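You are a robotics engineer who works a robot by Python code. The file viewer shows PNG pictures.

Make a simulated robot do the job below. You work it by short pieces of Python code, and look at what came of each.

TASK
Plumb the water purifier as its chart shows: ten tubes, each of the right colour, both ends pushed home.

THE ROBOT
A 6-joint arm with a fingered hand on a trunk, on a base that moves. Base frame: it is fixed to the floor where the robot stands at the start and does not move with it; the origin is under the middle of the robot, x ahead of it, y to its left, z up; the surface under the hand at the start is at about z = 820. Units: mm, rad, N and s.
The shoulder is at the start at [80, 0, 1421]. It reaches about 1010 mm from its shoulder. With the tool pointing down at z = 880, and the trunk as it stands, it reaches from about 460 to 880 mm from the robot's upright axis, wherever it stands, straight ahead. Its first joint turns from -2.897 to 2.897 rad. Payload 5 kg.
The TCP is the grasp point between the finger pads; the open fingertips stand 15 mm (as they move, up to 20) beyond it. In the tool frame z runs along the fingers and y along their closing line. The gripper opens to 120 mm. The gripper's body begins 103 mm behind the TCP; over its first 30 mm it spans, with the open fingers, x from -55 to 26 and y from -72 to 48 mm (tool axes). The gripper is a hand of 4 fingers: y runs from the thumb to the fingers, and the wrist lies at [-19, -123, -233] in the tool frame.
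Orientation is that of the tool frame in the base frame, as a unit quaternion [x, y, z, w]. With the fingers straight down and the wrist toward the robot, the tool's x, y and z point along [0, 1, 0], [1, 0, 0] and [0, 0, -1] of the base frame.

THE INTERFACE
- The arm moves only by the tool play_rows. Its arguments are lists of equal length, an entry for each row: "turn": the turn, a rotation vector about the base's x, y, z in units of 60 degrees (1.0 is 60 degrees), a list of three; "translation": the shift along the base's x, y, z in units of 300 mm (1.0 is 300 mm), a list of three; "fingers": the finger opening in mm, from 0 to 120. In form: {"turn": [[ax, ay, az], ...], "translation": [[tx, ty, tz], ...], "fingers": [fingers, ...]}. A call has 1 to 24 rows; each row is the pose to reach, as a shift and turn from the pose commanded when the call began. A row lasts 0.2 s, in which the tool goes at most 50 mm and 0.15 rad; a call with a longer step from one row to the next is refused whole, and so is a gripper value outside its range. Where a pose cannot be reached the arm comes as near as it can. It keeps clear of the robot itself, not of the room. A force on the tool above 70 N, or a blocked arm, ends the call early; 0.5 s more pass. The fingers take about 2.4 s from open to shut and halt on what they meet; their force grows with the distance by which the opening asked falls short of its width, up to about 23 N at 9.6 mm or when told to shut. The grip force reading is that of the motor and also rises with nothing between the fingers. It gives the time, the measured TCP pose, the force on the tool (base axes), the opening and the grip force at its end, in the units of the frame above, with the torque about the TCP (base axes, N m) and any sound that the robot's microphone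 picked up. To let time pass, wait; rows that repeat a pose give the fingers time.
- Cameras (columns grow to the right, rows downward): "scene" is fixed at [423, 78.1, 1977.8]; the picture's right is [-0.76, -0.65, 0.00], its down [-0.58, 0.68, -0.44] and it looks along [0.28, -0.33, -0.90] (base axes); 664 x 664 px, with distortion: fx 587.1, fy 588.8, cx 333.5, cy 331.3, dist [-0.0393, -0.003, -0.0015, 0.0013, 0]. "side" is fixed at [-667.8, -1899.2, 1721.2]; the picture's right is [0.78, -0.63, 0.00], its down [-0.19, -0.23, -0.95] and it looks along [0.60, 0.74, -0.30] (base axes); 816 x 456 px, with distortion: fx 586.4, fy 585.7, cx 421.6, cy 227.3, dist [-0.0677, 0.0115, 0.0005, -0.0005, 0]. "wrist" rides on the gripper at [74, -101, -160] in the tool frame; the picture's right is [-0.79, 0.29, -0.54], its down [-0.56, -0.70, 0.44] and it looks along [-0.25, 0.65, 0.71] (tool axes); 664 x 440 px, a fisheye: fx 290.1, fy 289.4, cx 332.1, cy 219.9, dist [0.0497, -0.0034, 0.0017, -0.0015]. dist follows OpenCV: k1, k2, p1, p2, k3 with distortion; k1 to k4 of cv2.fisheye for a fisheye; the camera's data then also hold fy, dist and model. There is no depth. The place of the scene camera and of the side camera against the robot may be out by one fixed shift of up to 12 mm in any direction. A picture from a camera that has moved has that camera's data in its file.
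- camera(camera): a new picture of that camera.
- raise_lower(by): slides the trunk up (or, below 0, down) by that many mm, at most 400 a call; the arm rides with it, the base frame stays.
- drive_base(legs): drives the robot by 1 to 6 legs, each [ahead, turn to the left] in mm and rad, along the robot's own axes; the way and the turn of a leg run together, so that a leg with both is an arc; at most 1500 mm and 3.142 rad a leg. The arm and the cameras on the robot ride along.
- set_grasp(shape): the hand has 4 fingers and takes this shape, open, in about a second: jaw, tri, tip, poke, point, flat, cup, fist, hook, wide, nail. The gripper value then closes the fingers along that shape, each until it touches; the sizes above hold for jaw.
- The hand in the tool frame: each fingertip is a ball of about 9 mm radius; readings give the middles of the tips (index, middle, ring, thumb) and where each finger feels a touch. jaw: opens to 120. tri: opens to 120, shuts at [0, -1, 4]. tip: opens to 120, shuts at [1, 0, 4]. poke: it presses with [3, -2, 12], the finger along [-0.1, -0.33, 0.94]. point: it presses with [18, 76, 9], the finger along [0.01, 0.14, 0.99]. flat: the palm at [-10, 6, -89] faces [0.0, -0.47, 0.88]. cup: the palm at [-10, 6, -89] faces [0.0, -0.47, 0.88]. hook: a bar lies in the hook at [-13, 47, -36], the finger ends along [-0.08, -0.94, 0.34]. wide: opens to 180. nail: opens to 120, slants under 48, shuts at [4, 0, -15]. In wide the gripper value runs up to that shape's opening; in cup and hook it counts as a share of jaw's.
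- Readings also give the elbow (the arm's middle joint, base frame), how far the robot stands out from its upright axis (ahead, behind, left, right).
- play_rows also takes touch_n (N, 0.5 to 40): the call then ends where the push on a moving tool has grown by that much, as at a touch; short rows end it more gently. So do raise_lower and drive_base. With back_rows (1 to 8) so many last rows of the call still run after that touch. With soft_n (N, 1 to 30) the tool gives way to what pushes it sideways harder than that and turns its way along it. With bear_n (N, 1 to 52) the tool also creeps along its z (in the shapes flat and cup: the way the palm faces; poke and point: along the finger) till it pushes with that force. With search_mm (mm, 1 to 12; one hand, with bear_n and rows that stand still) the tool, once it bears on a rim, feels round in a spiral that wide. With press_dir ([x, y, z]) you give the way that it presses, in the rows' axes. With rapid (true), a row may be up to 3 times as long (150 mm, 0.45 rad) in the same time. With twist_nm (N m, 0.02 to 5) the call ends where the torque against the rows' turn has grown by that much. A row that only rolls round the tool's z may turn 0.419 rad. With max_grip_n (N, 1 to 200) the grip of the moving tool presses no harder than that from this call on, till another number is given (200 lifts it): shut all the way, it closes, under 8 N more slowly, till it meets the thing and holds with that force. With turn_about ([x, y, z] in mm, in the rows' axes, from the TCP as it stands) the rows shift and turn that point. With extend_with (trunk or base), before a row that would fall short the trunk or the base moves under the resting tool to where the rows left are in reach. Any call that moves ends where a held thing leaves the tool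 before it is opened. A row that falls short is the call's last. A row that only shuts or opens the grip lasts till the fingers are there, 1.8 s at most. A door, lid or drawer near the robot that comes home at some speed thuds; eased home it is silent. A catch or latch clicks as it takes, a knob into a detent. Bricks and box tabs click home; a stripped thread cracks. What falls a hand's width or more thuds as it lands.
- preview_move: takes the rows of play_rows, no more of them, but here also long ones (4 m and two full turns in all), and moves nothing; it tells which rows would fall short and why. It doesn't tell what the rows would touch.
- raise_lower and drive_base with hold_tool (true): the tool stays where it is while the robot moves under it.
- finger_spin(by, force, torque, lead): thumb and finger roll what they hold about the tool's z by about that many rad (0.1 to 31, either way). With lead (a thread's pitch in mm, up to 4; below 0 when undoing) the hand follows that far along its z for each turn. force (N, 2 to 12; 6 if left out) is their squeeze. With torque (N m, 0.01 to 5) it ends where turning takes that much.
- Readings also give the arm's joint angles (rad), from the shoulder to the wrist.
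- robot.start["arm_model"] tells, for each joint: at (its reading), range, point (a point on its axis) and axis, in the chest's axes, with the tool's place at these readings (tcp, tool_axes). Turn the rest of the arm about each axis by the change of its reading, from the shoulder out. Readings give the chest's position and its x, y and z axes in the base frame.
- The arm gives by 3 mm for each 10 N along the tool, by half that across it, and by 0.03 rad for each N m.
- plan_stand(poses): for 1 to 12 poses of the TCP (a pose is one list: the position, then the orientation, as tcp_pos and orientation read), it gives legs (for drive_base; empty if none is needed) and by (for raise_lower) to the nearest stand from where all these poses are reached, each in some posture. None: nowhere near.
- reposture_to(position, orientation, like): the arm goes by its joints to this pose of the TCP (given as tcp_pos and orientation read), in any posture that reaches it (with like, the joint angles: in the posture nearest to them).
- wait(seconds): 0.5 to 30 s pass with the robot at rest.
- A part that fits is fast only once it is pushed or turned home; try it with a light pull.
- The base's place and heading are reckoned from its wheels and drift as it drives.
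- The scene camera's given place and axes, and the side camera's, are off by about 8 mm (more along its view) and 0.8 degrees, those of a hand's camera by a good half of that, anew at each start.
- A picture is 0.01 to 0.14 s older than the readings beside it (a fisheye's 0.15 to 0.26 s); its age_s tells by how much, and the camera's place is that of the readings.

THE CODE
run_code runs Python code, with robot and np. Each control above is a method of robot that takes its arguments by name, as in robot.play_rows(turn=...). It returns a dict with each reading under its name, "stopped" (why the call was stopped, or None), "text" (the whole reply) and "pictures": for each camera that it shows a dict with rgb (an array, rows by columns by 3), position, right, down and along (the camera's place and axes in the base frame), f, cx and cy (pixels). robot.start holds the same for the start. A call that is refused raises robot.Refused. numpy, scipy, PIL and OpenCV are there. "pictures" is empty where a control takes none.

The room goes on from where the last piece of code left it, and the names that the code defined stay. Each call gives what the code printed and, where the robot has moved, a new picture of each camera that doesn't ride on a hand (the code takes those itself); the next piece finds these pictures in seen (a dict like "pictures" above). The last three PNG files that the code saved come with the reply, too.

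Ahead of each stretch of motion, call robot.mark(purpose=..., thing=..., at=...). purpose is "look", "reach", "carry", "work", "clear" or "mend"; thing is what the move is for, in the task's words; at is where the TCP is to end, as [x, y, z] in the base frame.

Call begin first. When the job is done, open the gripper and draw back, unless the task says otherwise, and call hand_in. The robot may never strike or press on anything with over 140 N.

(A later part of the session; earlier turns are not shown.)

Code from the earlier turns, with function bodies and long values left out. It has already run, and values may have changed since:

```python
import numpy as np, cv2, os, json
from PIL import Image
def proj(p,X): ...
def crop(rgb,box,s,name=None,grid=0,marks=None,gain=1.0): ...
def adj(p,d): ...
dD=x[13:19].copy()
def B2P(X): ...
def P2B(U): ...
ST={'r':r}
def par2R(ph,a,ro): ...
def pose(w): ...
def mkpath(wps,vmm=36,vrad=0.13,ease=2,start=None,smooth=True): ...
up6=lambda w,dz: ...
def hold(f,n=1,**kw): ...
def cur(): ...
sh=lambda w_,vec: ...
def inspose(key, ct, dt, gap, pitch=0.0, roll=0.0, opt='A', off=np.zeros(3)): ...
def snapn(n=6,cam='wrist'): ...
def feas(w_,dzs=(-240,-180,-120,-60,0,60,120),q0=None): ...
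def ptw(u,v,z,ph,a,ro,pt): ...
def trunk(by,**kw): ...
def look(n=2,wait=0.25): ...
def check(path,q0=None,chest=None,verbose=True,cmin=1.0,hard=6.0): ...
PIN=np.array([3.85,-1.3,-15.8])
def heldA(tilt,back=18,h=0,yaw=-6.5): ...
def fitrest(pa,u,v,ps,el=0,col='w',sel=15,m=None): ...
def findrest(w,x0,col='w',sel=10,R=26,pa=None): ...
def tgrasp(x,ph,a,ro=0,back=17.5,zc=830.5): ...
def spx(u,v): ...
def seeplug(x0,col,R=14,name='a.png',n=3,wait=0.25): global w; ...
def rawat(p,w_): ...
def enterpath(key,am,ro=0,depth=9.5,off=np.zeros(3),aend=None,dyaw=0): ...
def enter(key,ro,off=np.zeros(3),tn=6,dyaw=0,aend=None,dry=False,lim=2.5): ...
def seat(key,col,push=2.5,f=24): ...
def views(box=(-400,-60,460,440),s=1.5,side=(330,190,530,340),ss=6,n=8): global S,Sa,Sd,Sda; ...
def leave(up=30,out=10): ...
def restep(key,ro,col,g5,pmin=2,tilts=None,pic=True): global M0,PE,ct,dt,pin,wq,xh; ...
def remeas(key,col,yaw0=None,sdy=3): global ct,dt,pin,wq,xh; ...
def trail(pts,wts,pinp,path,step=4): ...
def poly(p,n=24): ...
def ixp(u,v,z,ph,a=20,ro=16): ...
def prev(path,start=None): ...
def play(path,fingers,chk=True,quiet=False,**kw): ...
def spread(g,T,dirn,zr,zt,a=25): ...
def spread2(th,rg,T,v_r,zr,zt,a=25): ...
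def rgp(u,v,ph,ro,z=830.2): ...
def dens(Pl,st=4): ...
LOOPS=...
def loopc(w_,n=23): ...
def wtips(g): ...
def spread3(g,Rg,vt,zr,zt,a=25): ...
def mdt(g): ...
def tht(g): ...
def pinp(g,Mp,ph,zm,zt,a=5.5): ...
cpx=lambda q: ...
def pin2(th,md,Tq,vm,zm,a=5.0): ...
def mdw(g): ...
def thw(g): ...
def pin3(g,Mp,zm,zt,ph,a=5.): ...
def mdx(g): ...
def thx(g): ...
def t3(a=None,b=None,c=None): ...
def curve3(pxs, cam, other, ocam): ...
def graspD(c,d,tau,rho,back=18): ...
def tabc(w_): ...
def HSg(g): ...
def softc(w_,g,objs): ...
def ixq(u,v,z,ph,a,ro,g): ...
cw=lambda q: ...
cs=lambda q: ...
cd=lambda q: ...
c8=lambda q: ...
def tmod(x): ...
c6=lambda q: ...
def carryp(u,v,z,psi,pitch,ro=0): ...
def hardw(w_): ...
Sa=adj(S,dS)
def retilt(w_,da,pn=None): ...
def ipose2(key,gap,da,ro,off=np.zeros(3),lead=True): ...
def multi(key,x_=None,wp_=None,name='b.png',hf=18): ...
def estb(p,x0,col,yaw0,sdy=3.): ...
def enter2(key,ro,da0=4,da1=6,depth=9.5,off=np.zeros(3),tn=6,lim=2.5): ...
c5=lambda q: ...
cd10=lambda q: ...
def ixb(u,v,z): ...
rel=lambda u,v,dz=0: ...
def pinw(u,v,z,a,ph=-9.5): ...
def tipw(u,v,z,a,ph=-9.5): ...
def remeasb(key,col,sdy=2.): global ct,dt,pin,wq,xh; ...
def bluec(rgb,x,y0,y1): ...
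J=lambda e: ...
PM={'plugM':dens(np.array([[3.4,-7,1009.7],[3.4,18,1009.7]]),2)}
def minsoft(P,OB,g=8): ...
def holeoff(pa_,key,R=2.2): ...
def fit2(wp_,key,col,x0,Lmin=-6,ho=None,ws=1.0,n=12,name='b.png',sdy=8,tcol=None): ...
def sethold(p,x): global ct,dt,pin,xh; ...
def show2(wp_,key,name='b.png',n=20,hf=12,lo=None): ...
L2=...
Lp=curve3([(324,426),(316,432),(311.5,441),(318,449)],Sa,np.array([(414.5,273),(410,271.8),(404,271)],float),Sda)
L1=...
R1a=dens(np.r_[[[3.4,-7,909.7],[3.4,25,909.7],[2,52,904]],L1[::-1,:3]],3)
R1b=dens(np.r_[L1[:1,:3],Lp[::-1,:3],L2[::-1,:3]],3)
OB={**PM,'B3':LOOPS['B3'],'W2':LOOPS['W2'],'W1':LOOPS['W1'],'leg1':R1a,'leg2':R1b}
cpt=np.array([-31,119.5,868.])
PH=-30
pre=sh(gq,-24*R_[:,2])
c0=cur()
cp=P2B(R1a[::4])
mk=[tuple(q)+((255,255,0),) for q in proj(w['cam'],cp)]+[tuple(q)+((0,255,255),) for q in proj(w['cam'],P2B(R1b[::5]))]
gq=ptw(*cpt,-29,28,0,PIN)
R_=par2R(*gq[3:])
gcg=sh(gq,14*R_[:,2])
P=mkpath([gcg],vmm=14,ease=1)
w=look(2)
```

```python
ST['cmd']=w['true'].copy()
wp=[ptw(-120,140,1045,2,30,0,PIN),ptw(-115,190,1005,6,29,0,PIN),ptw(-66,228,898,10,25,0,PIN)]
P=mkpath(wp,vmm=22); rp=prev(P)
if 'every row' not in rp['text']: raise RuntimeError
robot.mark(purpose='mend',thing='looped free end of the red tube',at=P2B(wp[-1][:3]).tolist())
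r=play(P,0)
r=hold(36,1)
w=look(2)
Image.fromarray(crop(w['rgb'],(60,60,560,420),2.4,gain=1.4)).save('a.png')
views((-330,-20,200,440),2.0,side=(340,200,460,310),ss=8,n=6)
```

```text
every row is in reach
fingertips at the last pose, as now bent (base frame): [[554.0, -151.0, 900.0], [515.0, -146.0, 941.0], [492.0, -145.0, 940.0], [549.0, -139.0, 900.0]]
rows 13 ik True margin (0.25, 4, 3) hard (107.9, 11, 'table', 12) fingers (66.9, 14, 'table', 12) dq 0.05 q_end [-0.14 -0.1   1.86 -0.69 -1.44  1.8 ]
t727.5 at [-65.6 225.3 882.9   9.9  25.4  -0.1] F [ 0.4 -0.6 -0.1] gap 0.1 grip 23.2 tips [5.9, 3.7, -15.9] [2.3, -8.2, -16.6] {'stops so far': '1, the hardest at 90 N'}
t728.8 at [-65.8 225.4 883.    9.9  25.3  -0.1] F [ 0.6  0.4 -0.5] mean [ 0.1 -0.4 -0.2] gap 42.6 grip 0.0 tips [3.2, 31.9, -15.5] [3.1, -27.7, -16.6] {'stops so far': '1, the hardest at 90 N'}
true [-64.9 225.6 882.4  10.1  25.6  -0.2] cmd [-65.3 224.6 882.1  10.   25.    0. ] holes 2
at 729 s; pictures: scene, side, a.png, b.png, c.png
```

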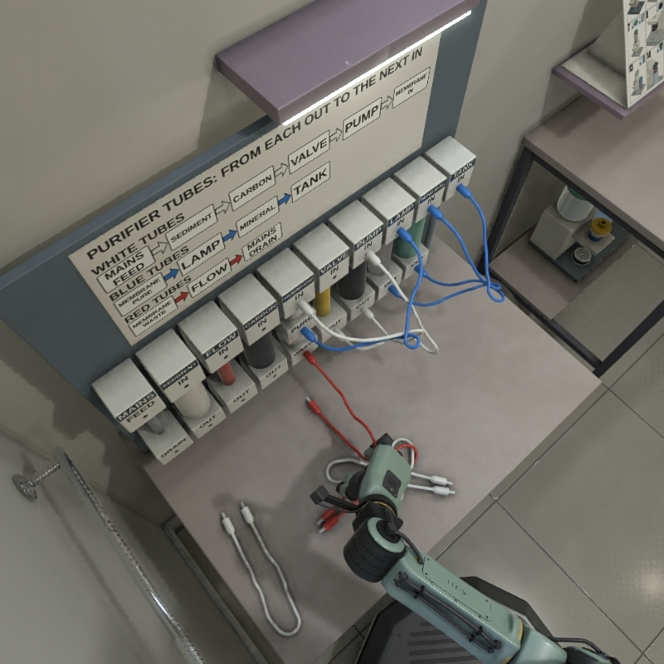

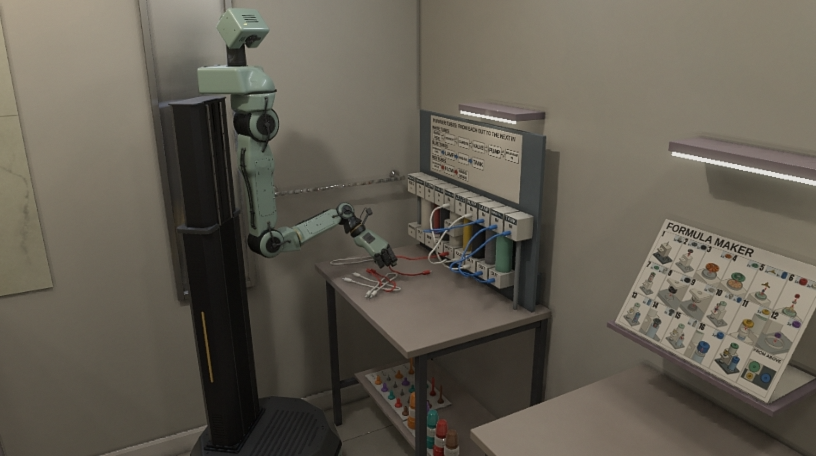

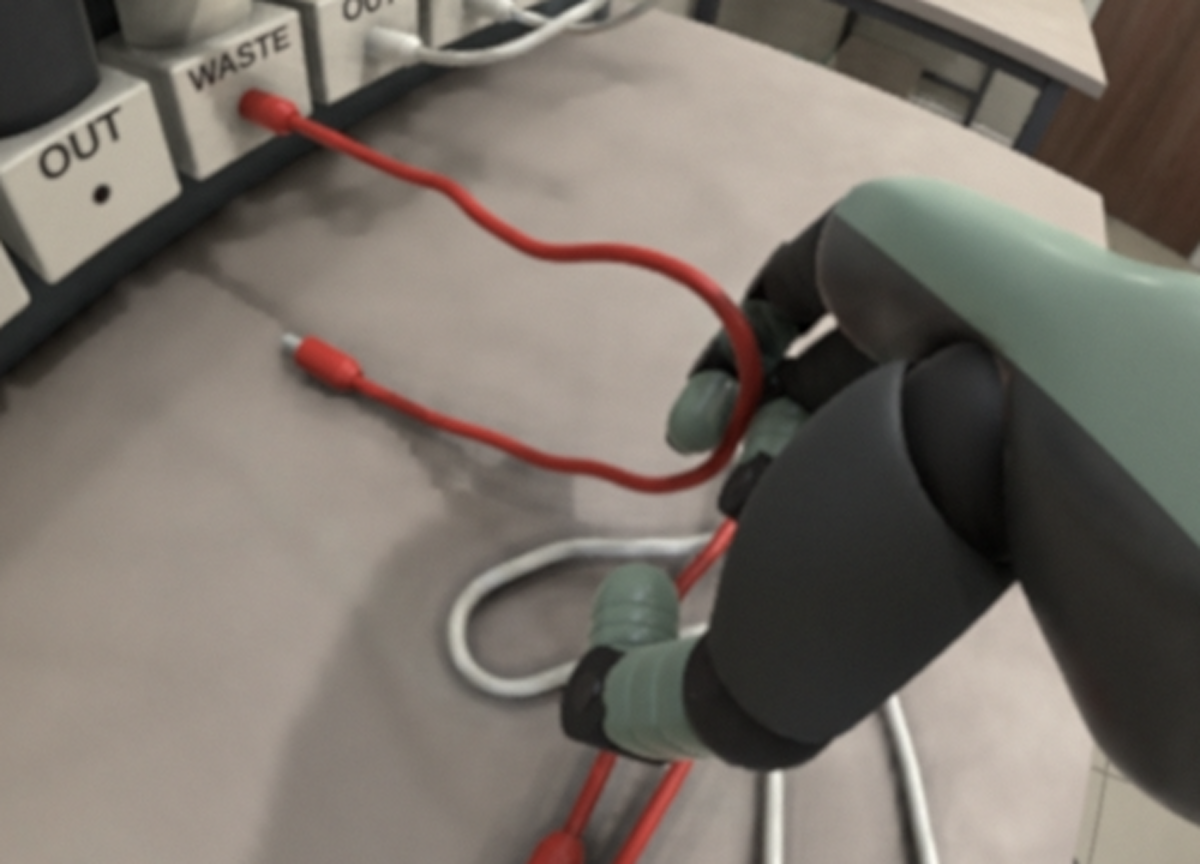

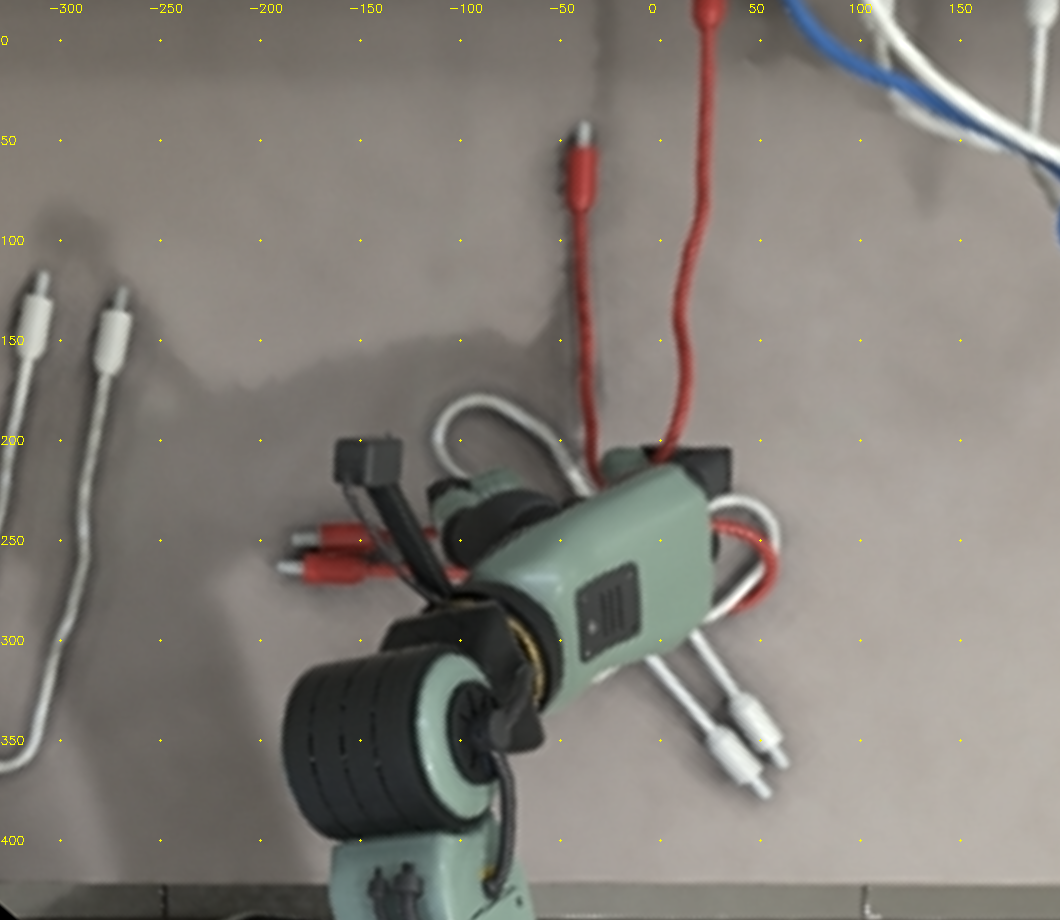

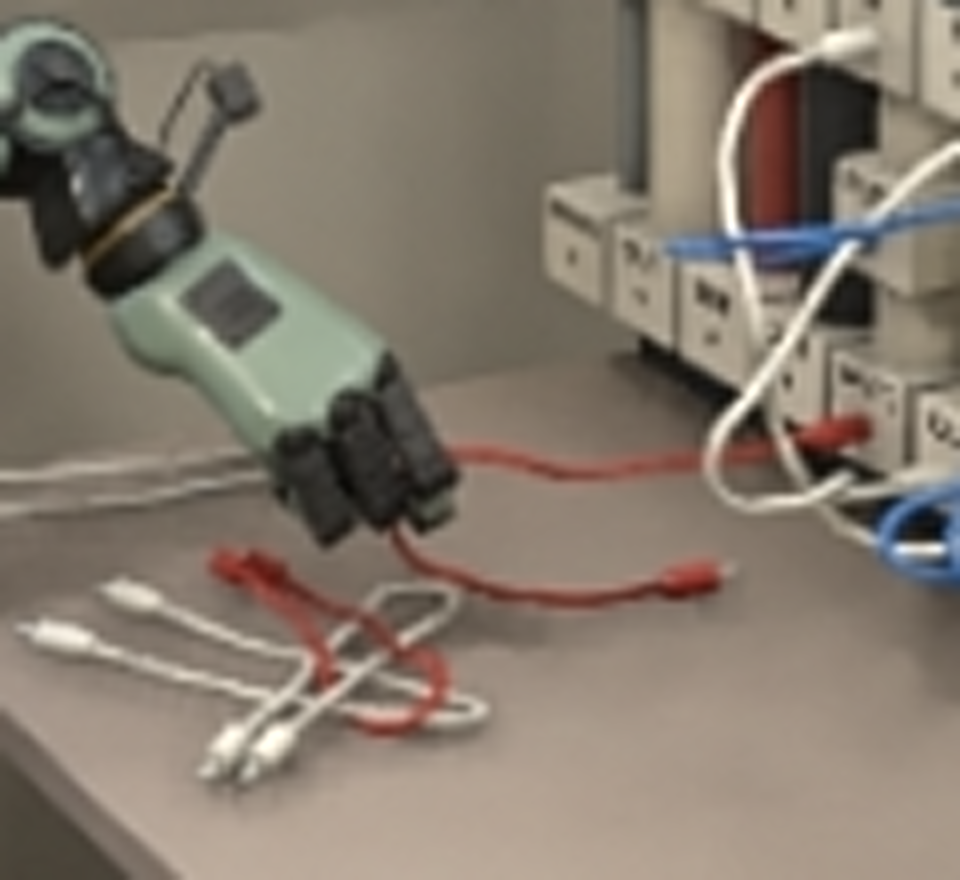

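```python
ST['cmd']=w['true'].copy(); c0=cur()
robot.mark(purpose='clear',thing='bend of the red tube',at=P2B(c0[:3]+[25,-15,45]).tolist())
P=mkpath([c0+[16,-8,0,0,-2,5],c0+[34,-10,8,0,-2,10],c0+[30,-22,48,0,0,6]],vmm=9,ease=1)
r=play(P,np.minimum(76,48+np.arange(len(P))*8).tolist())
w=look(2)
Image.fromarray(crop(w['rgb'],(60,60,560,420),2.4,gain=1.4)).save('a.png')
views((-330,-20,200,440),2.0,side=(340,200,460,310),ss=8,n=6)
```

```text
rows 10 ik True margin (0.51, 4, 9) hard (107.8, 11, 'table', 0) fingers (66.7, 16, 'table', 2) dq 0.06 q_end [ 0.02 -0.04  1.98 -0.53 -1.5   1.6 ]
t731.6 at [-34.5 201.2 931.7  10.2  25.2   6.1] F [-0.2  0.1 -0.2] gap 76.4 grip 0.1 tips [0.0, 46.5, 5.4] [-0.2, -47.6, 3.9] {'stops so far': '1, the hardest at 90 N'}
true [-35.  203.3 928.6  10.2  25.2   6.3] cmd [-34.9 203.6 930.4  10.1  25.6   5.8] holes 2
at 732 s; pictures: scene, side, a.png, b.png, c.png
```

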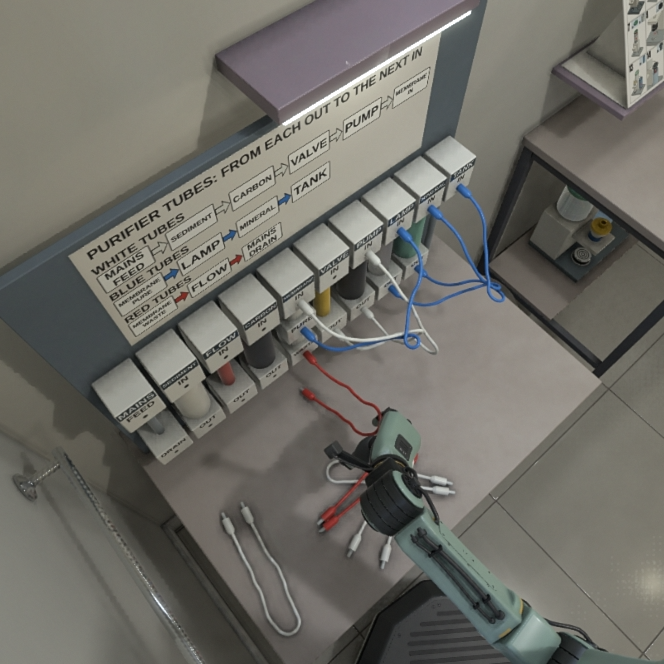

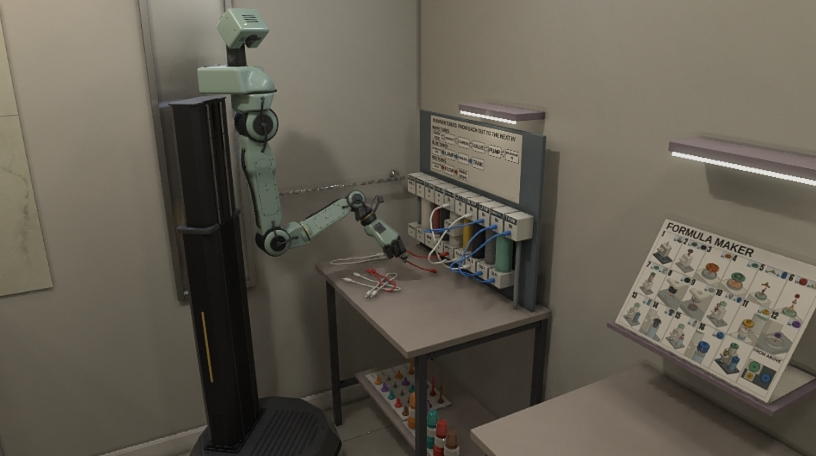

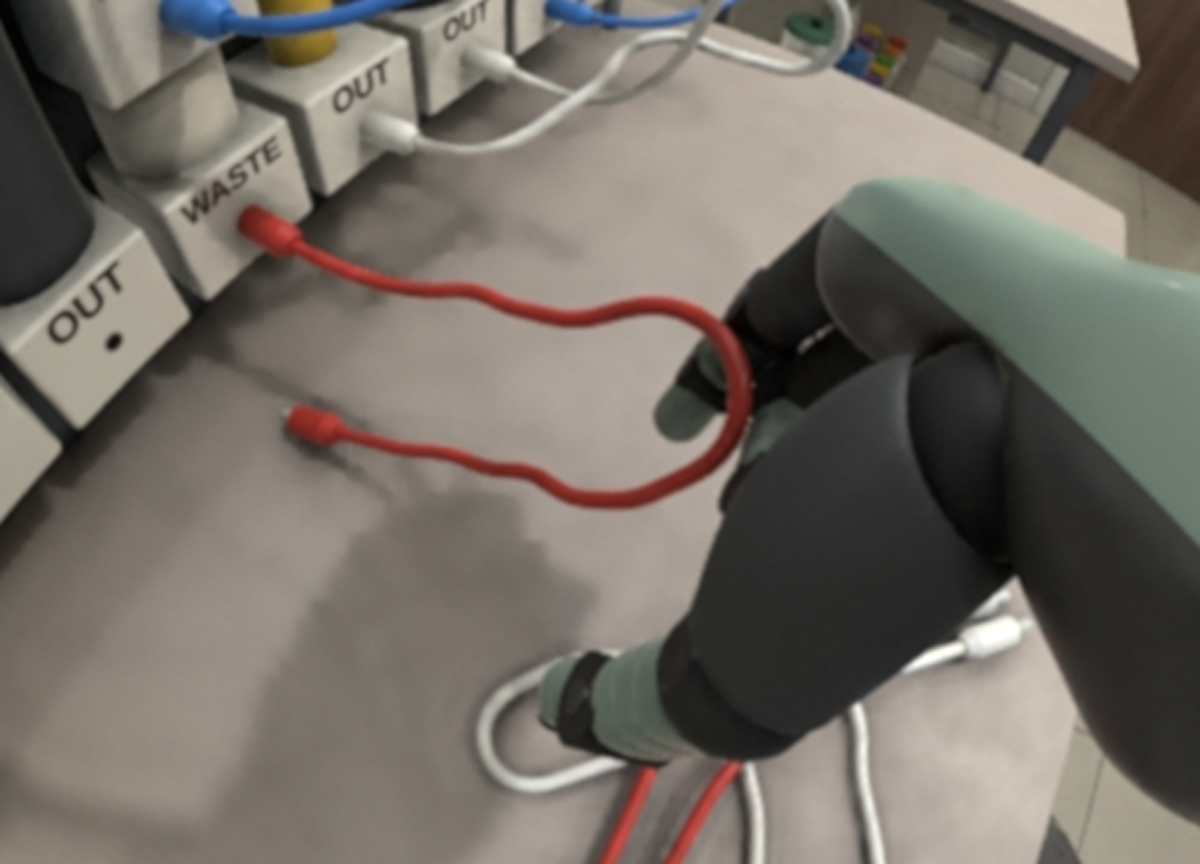

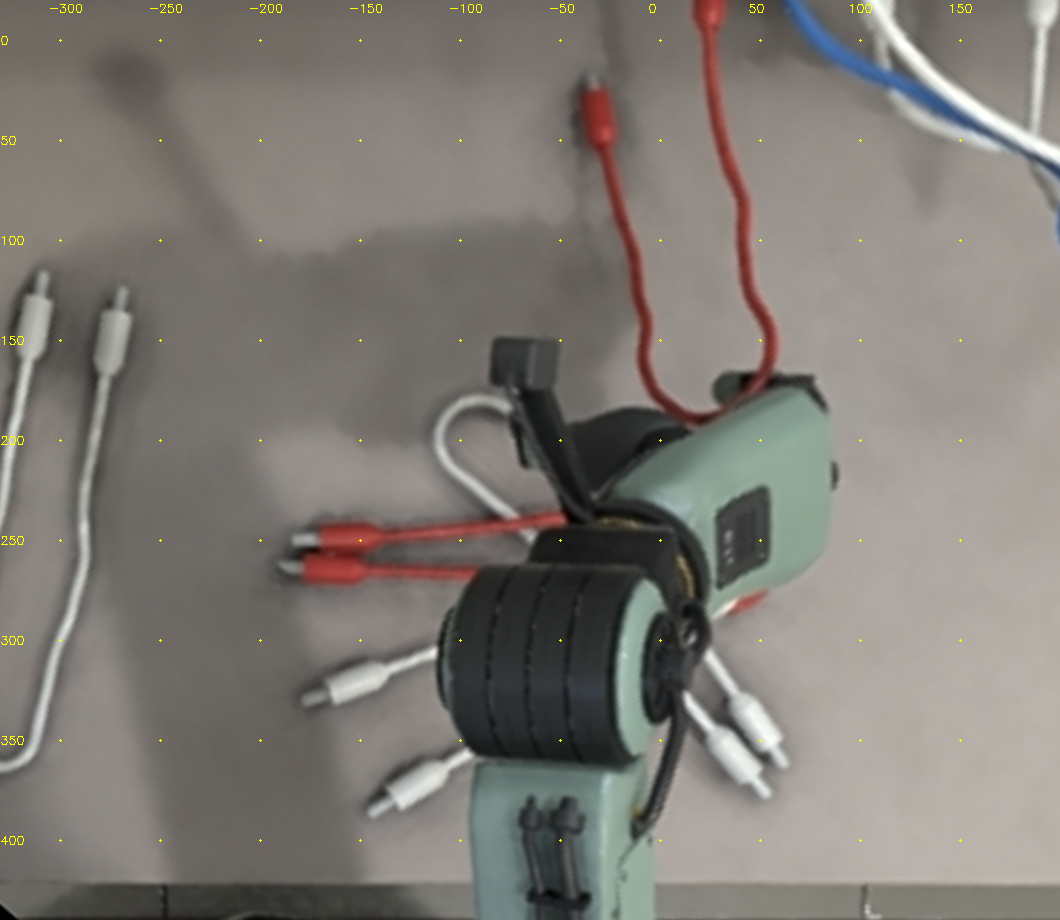

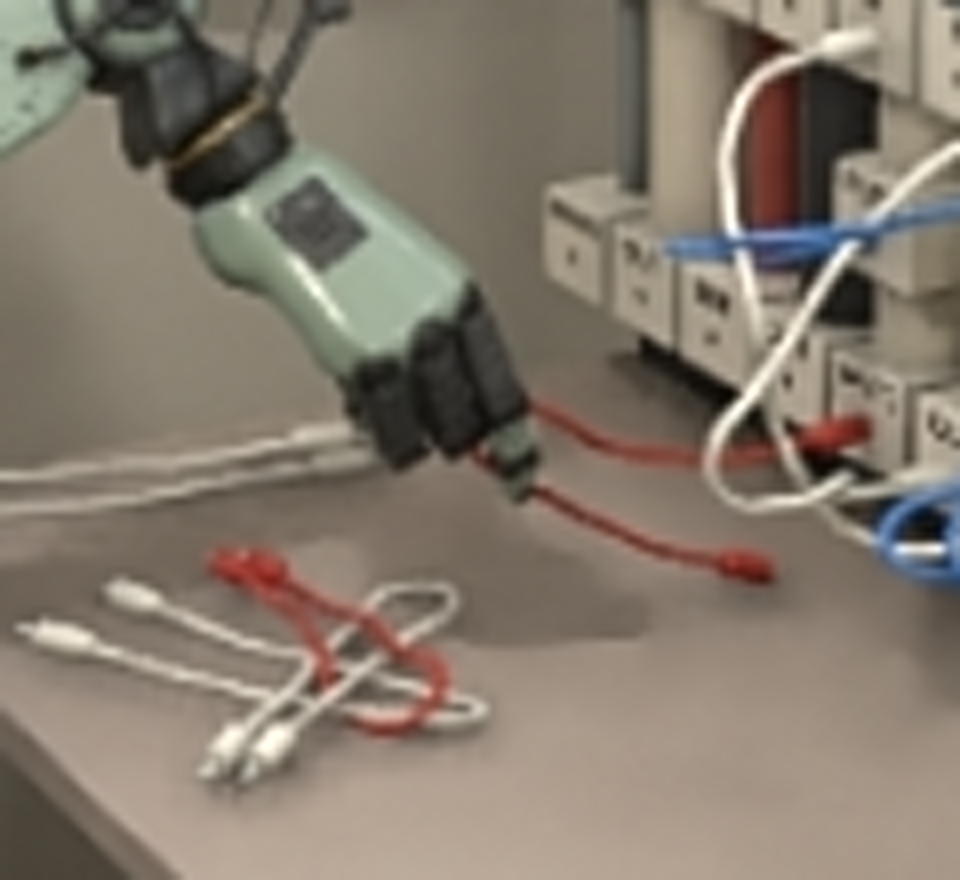

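```python
print(ST['r']['fingertips'],ST['r'].get('touch'))
t_,R_=pose(w['true']); T=np.array(ST['r']['fingertips']); print([B2P(t_+R_@x).round(1) for x in T])
w=look(4)
mk=[tuple(q)+((255,0,255),) for q in proj(w['cam'],t_+T@R_.T)]
Image.fromarray(crop(w['rgb'],(290,150,430,290),7,gain=2.0,marks=mk,grid=20)).save('a.png')
Sd=snapn(12,'side'); Sda=adj(Sd,dD); mk=[tuple(q)+((255,0,255),) for q in proj(Sda,t_+T@R_.T)]
Image.fromarray(crop(Sd['rgb'],(378,228,428,278),18,gain=1.9,marks=mk,grid=10)).save('b.png')
Image.fromarray(crop(Sa['rgb'],(340,385,420,455),11,gain=1.3,grid=10)).save('c.png')
```

```text
[[0.0, 46.5, 5.4], [-11.5, -3.2, -54.9], [-32.8, -8.6, -65.3], [-0.2, -47.6, 3.9]] None
[array([  9.6, 193. , 918.6]), array([-27.3, 236.2, 973.5]), array([-28.4, 260.5, 974.4]), array([-82.2, 210.3, 930.2])]
true [-35.  203.3 928.6  10.2  25.2   6.3] cmd [-34.9 203.6 930.4  10.1  25.6   5.8] holes 2
at 732 s; pictures: a.png, b.png, c.png
```

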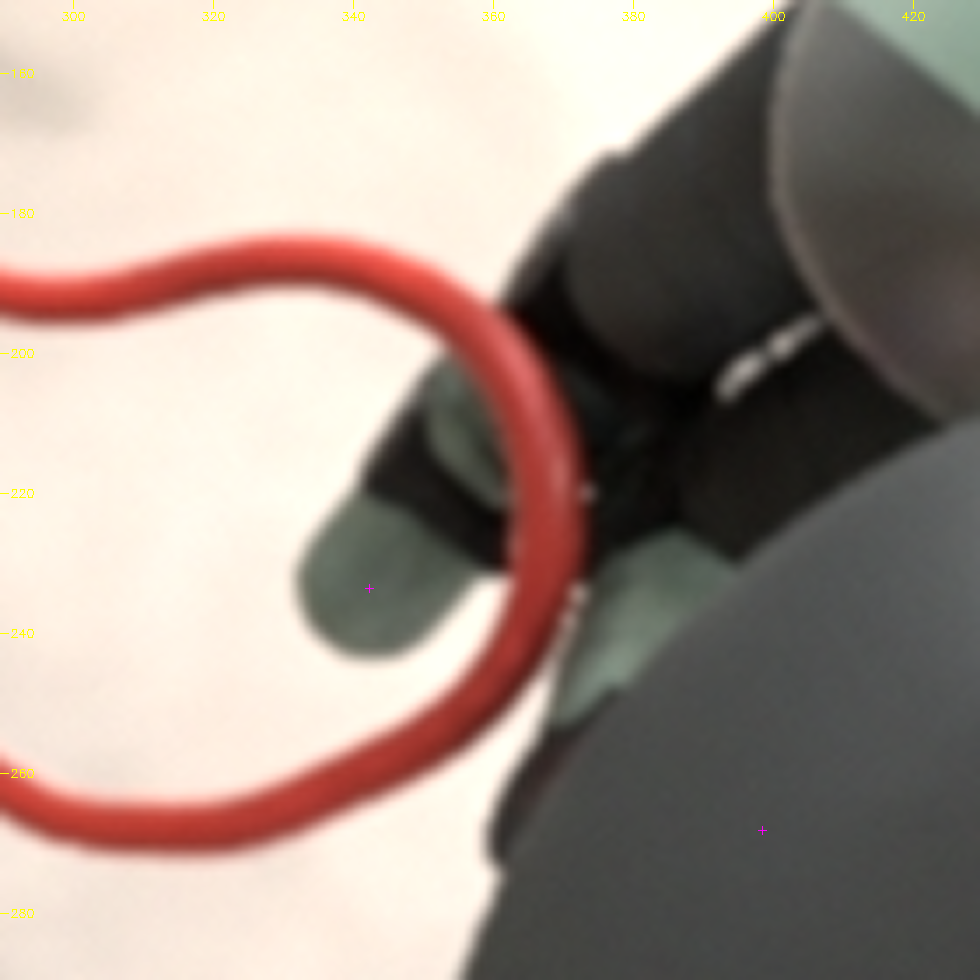

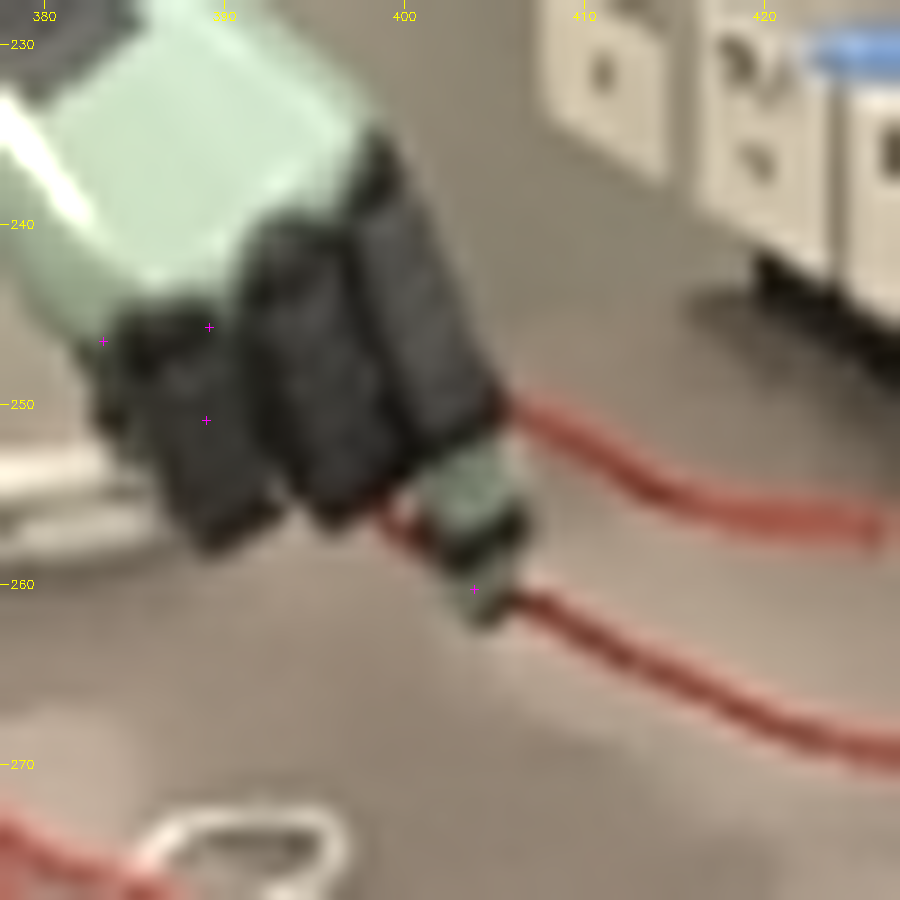

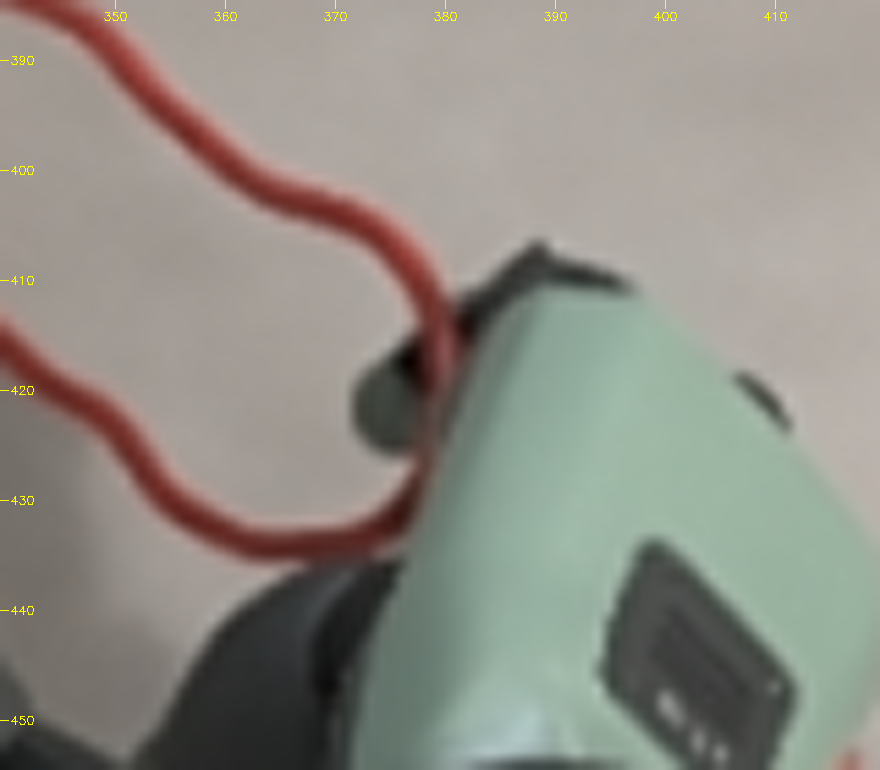

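```python
ST['cmd']=w['true'].copy(); c0=cur()
P=mkpath([c0+[0,42,-12,2,0,-3],c0+[-10,62,-5,4,0,-6],c0+[-45,55,35,4,0,-6]],vmm=16,ease=1); rp=prev(P)
if 'every row' not in rp['text']: raise RuntimeError
robot.mark(purpose='clear',thing='bend of the red tube',at=P2B(P[-1][:3]).tolist())
r=play(P,np.linspace(76,56,len(P)).round(0).tolist())
w=look(2)
Image.fromarray(crop(w['rgb'],(60,60,560,420),2.4,gain=1.4)).save('a.png')
views((-330,-20,200,440),2.0,side=(340,200,460,310),ss=8,n=6)
```

```text
every row is in reach
fingertips at the last pose, as now bent (base frame): [[532.0, -174.0, 962.0], [490.0, -128.0, 1011.0], [466.0, -126.0, 1011.0], [521.0, -80.0, 963.0]]
rows 9 ik True margin (0.4, 4, 8) hard (144.2, 11, 'table', 3) fingers (104.0, 16, 'table', 2) dq 0.04 q_end [-0.18 -0.15  2.16 -0.67 -1.61  1.63]
t733.9 at [-80.4 258.  965.9  13.9  25.7   0.3] F [-0.5 -0.2  0.2] gap 59.4 grip 2.4 tips [1.2, 34.6, -5.7] [0.3, -35.9, -5.6] {'stops so far': '1, the hardest at 90 N'}
true [-80.3 258.8 966.3  14.1  25.7   0.1] cmd [-80.  258.3 963.6  14.2  25.2   0.3] holes 3
at 734 s; pictures: scene, side, a.png, b.png, c.png
```

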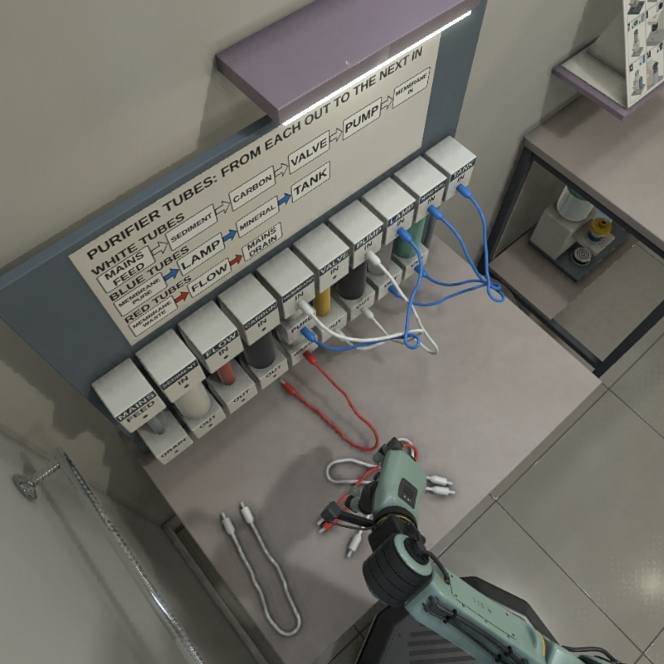

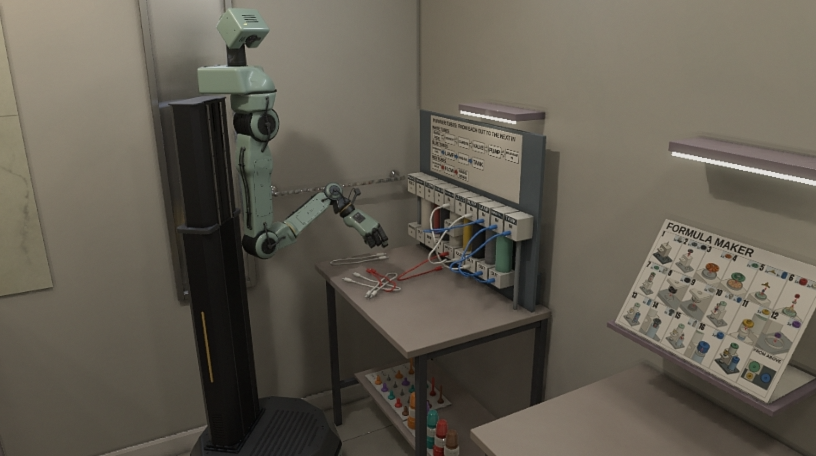

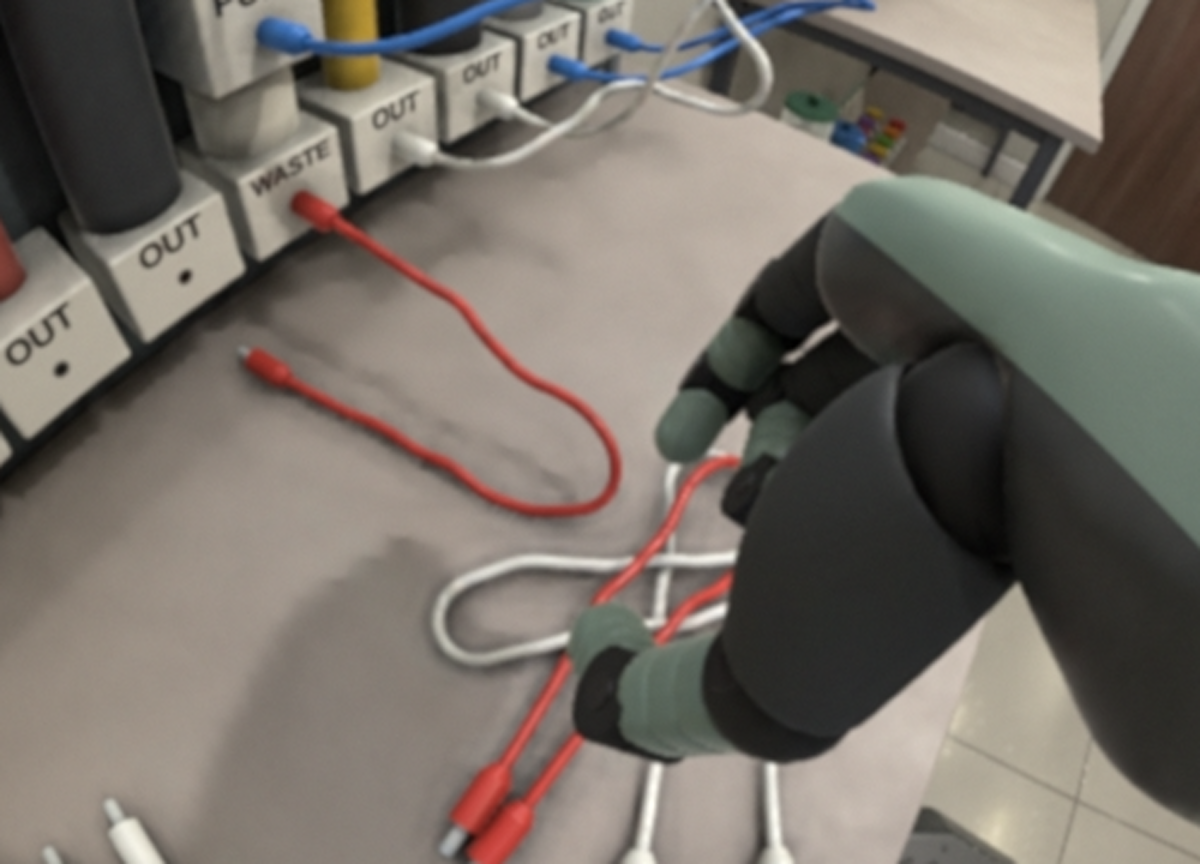

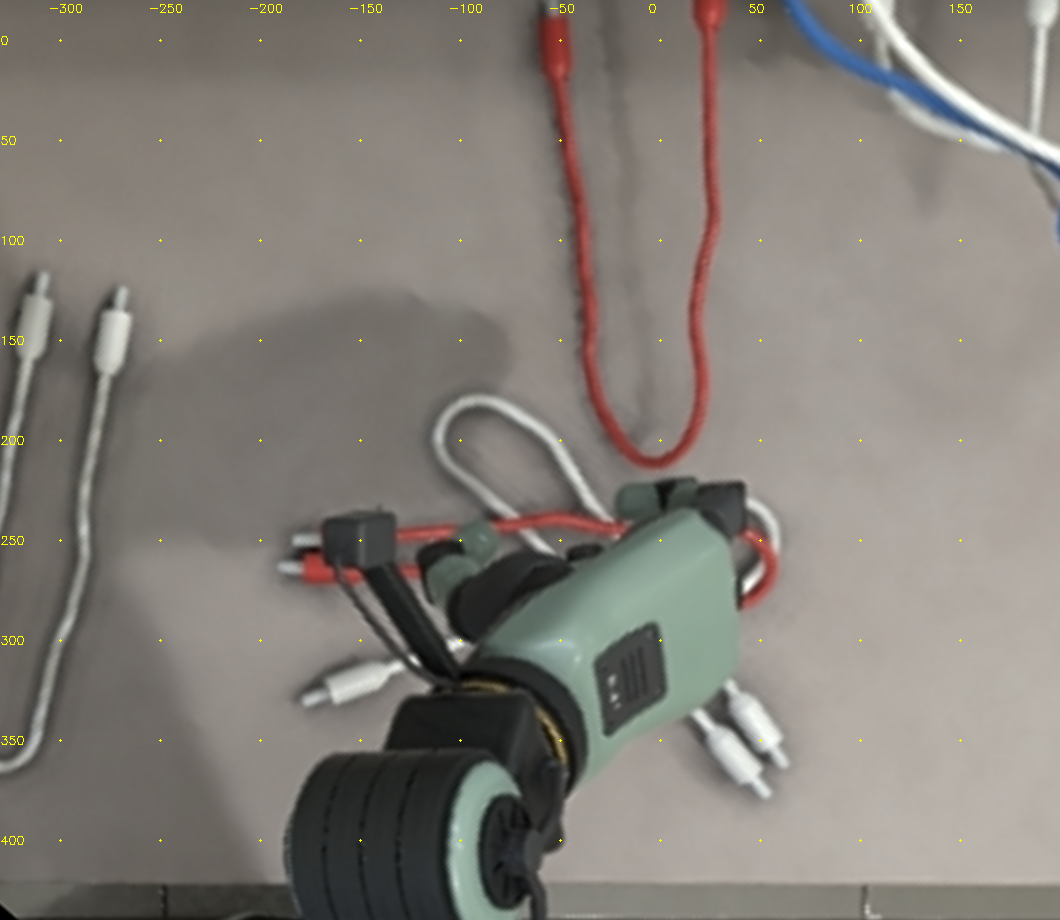

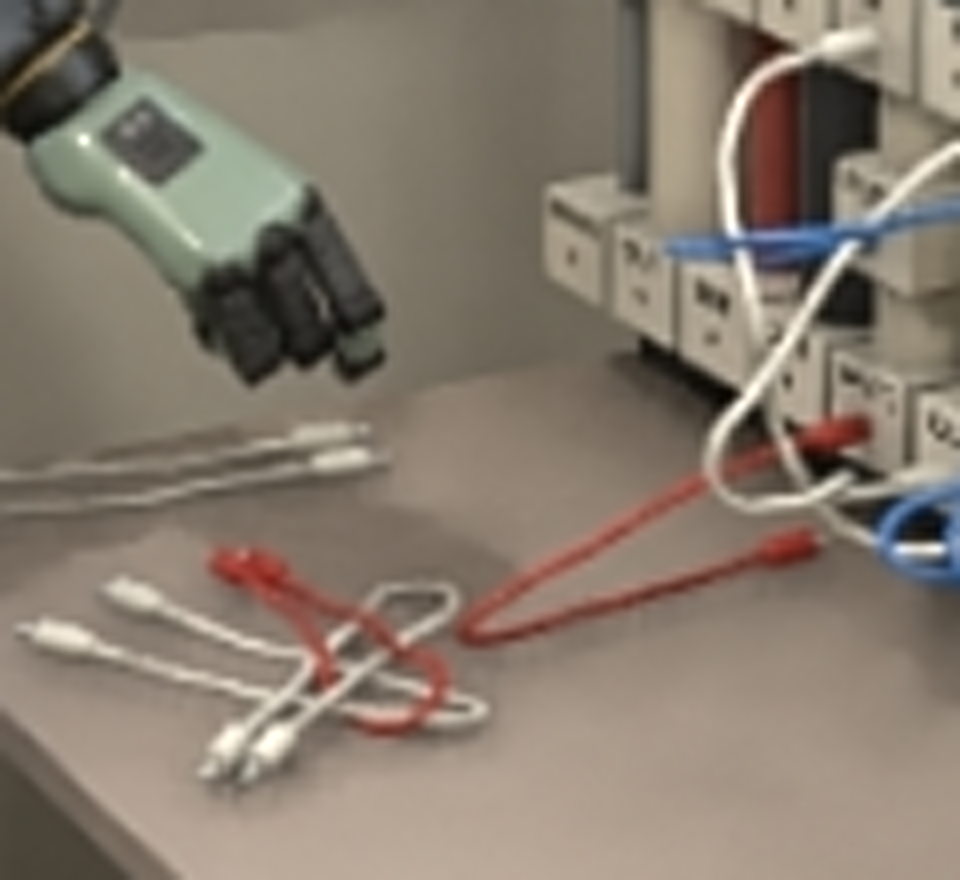

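```python
xs,inf=fitrest(Sa,-53,-11,4,0,col='r',sel=3); print(xs.round(1),inf['rms'],inf['W'])
xw=findrest(w,xs,col='r',sel=3,R=10)
l1=curve3([(316,363),(326,374),(338,387),(349,402),(361,415),(371,426),(377,437)],Sa,np.array([(441,254),(432,258),(424,263),(414,269),(405,274),(398,279)],float),Sda); print(l1)
R1a=dens(np.r_[[[3.4,25,909.7]],l1[1:,:3]],3)
OB={'plugB':dens(np.array([[3.4,-7,909.7],[3.4,18,909.7]]),2),'leg1':R1a,**PM}
for dph in (-4,-8,-14):
  for a in (27,32,37):
    g=tgrasp(xw,xw[3]+dph,a,0,back=18); print(dph,a,softc(g,24,OB),'|',softc(up6(g,20),30,OB),end=' '); check([g])
```

```text
[-53.5  -9.8 827.4   5.4   0.2] 0.25 30.0
plug [-53.8  -9.5 827.5   5.6   0.4] score 26.3 0.35 35.0
[[  5.  26. 911.   0.]
 [  6.  54. 906.   0.]
 [  8.  88. 896.   1.]
 [  8. 122. 883.   0.]
 [ 10. 154. 873.   1.]
 [ 12. 182. 865.   0.]
 [  9. 204. 853.   0.]]
-4 27 plugB:13(9) leg1:6(9) plugM:92(7) tab -2 hard 27 | plugB:13(9) leg1:6(10) plugM:73(9) tab 18 hard 27 rows 1 ik True margin (0.71, 2, 0) hard (26.7, 9, 'front', 0) fingers (-0.7, 14, 'table', 0) dq 1.41 q_end [-0.03  0.55  0.75 -0.81 -1.1   2.18]
-4 32 plugB:18(9) leg1:7(9) plugM:96(9) tab -2 hard 31 | plugB:16(9) leg1:6(10) plugM:77(9) tab 18 hard 33 rows 1 ik True margin (0.74, 5, 0) hard (31.5, 11, 'table', 0) fingers (-1.2, 14, 'table', 0) dq 1.37 q_end [-0.04  0.51  0.79 -0.86 -1.05  2.26]
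-4 37 plugB:23(9) leg1:9(9) plugM:101(9) tab -3 hard 25 | plugB:20(9) leg1:6(9) plugM:82(9) tab 17 hard 38 rows 1 ik True margin (0.65, 5, 0) hard (24.7, 11, 'table', 0) fingers (-1.5, 14, 'table', 0) dq 1.34 q_end [-0.04  0.47  0.82 -0.92 -0.99  2.36]
-8 27 plugB:16(9) leg1:8(9) plugM:93(9) tab -2 hard 25 | plugB:16(9) leg1:9(9) plugM:74(9) tab 18 hard 25 rows 1 ik True margin (0.63, 2, 0) hard (25.2, 0, 'front', 0) fingers (-0.8, 14, 'table', 0) dq 1.50 q_end [-0.05  0.6   0.66 -0.83 -1.13  2.27]
-8 32 plugB:21(9) leg1:10(9) plugM:97(9) tab -2 hard 31 | plugB:19(9) leg1:9(9) plugM:79(9) tab 18 hard 34 rows 1 ik True margin (0.65, 5, 0) hard (31.4, 11, 'table', 0) fingers (-1.2, 14, 'table', 0) dq 1.44 q_end [-0.05  0.55  0.72 -0.88 -1.09  2.35]
-8 37 plugB:26(9) leg1:11(9) plugM:102(9) tab -3 hard 25 | plugB:23(9) leg1:9(9) plugM:84(9) tab 17 hard 40 rows 1 ik True margin (0.56, 5, 0) hard (24.7, 11, 'table', 0) fingers (-1.5, 14, 'table', 0) dq 1.42 q_end [-0.06  0.51  0.75 -0.94 -1.04  2.44]
-14 27 plugB:20(9) leg1:12(9) plugM:94(9) tab -2 hard 14 | plugB:20(9) leg1:13(9) plugM:76(9) tab 18 hard 14 rows 1 ik True margin (0.45, 2, 0) hard (14.3, 0, 'front', 0) fingers (-0.8, 14, 'table', 0) dq 1.68 q_end [-0.06  0.7   0.48 -0.85 -1.16  2.42]
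-14 32 plugB:25(9) leg1:14(9) plugM:99(9) tab -2 hard 29 | plugB:23(15) leg1:13(9) plugM:81(9) tab 18 hard 29 rows 1 ik True margin (0.51, 5, 0) hard (28.9, 0, 'front', 0) fingers (-1.2, 14, 'table', 0) dq 1.60 q_end [-0.07  0.64  0.56 -0.9  -1.13  2.49]
-14 37 plugB:31(9) leg1:16(9) plugM:104(9) tab -3 hard 25 | plugB:25(15) leg1:14(9) plugM:86(9) tab 17 hard 42 rows 1 ik True margin (0.42, 5, 0) hard (24.7, 11, 'table', 0) fingers (-1.6, 14, 'table', 0) dq 1.57 q_end [-0.08  0.6   0.6  -0.97 -1.1   2.58]
at 734 s; pictures: none, as the robot has not moved
```

```python
for a in (22,30):
    c_,d_=heldA(a,18,0,-8); 
    for ro in (0,10): p_=inspose('FLOW_T',c_,d_,-13.8,roll=ro); print(a,ro,feas(p_,dzs=(0,47,100,140)))
ST['cmd']=w['true'].copy()
g=tgrasp(xw,xw[3]-8,29,0,back=18); pre=up6(g,22)+[-1,5,0,0,0,0]
P=mkpath([[-85,150,915,4,28,0],[-66,55,862,-2,29,0],pre],vmm=32); OB['B3']=LOOPS['B3']; print(minsoft(P,OB,40)); rp=prev(P)
if 'every row' not in rp['text']: raise RuntimeError
robot.mark(purpose='reach',thing='second end of the red tube',at=P2B(g[:3]).tolist())
r=play(P,np.linspace(50,30,len(P)).round(0).tolist())
x1=seeplug(xw,'r',R=12)
```

```text
22 0  0:m0.03j4c4q7=1.8 47:m0.11j4c4q7=1.9 100:m0.19j4c4q7=2.0 140:m0.27j4c4q7=2.0
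22 10  0:m-0.01j4c4q7=1.8 47:m0.07j4c4q7=1.9 100:m0.17j4c4q7=2.0 140:m0.26j4c4q7=2.0
30 0  0:m0.12j4c4q7=1.9 47:m0.19j4c4q7=1.9 100:m0.27j4c4q7=2.0 140:m0.34j4c4q7=2.1
30 10  0:m0.07j4c4q7=1.9 47:m0.15j4c4q7=2.0 100:m0.25j4c4q7=2.0 140:m0.33j4c4q7=2.1
0
every row is in reach
fingertips at the last pose, as now bent (base frame): [[760.0, -225.0, 843.0], [732.0, -180.0, 880.0], [710.0, -172.0, 879.0], [771.0, -155.0, 842.0]]
rows 11 ik True margin (0.4, 4, 0) hard (35.9, 9, 'front', 10) fingers (19.9, 16, 'front', 10) dq 0.18 q_end [-0.05  0.52  0.86 -0.81 -1.19  2.21]
t736.6 at [-49.9   7.  837.2  -2.2  28.9  -0.6] F [-0.8  1.2  0.7] gap 29.1 grip 0.0 tips [4.2, 23.5, -14.5] [2.9, -25.5, -16.7] {'stops so far': '1, the hardest at 90 N'}
true [-52.3   9.2 837.1  -1.9  28.3  -0.4] cmd [-51.5   9.1 836.8  -2.4  29.    0. ] holes 1
tips [array([-29. ,  13.1, 852. ]), array([-78.1,  13.7, 853. ])]
plug [-53.9  -9.9 827.3   7.9  -0.2] score 20.6 0.61 78.0
in tool (back,y,h,tilt,yaw) [23.   2.9 25.4 28.3 -9.8]
at 737 s; pictures: scene, side, a.png
```

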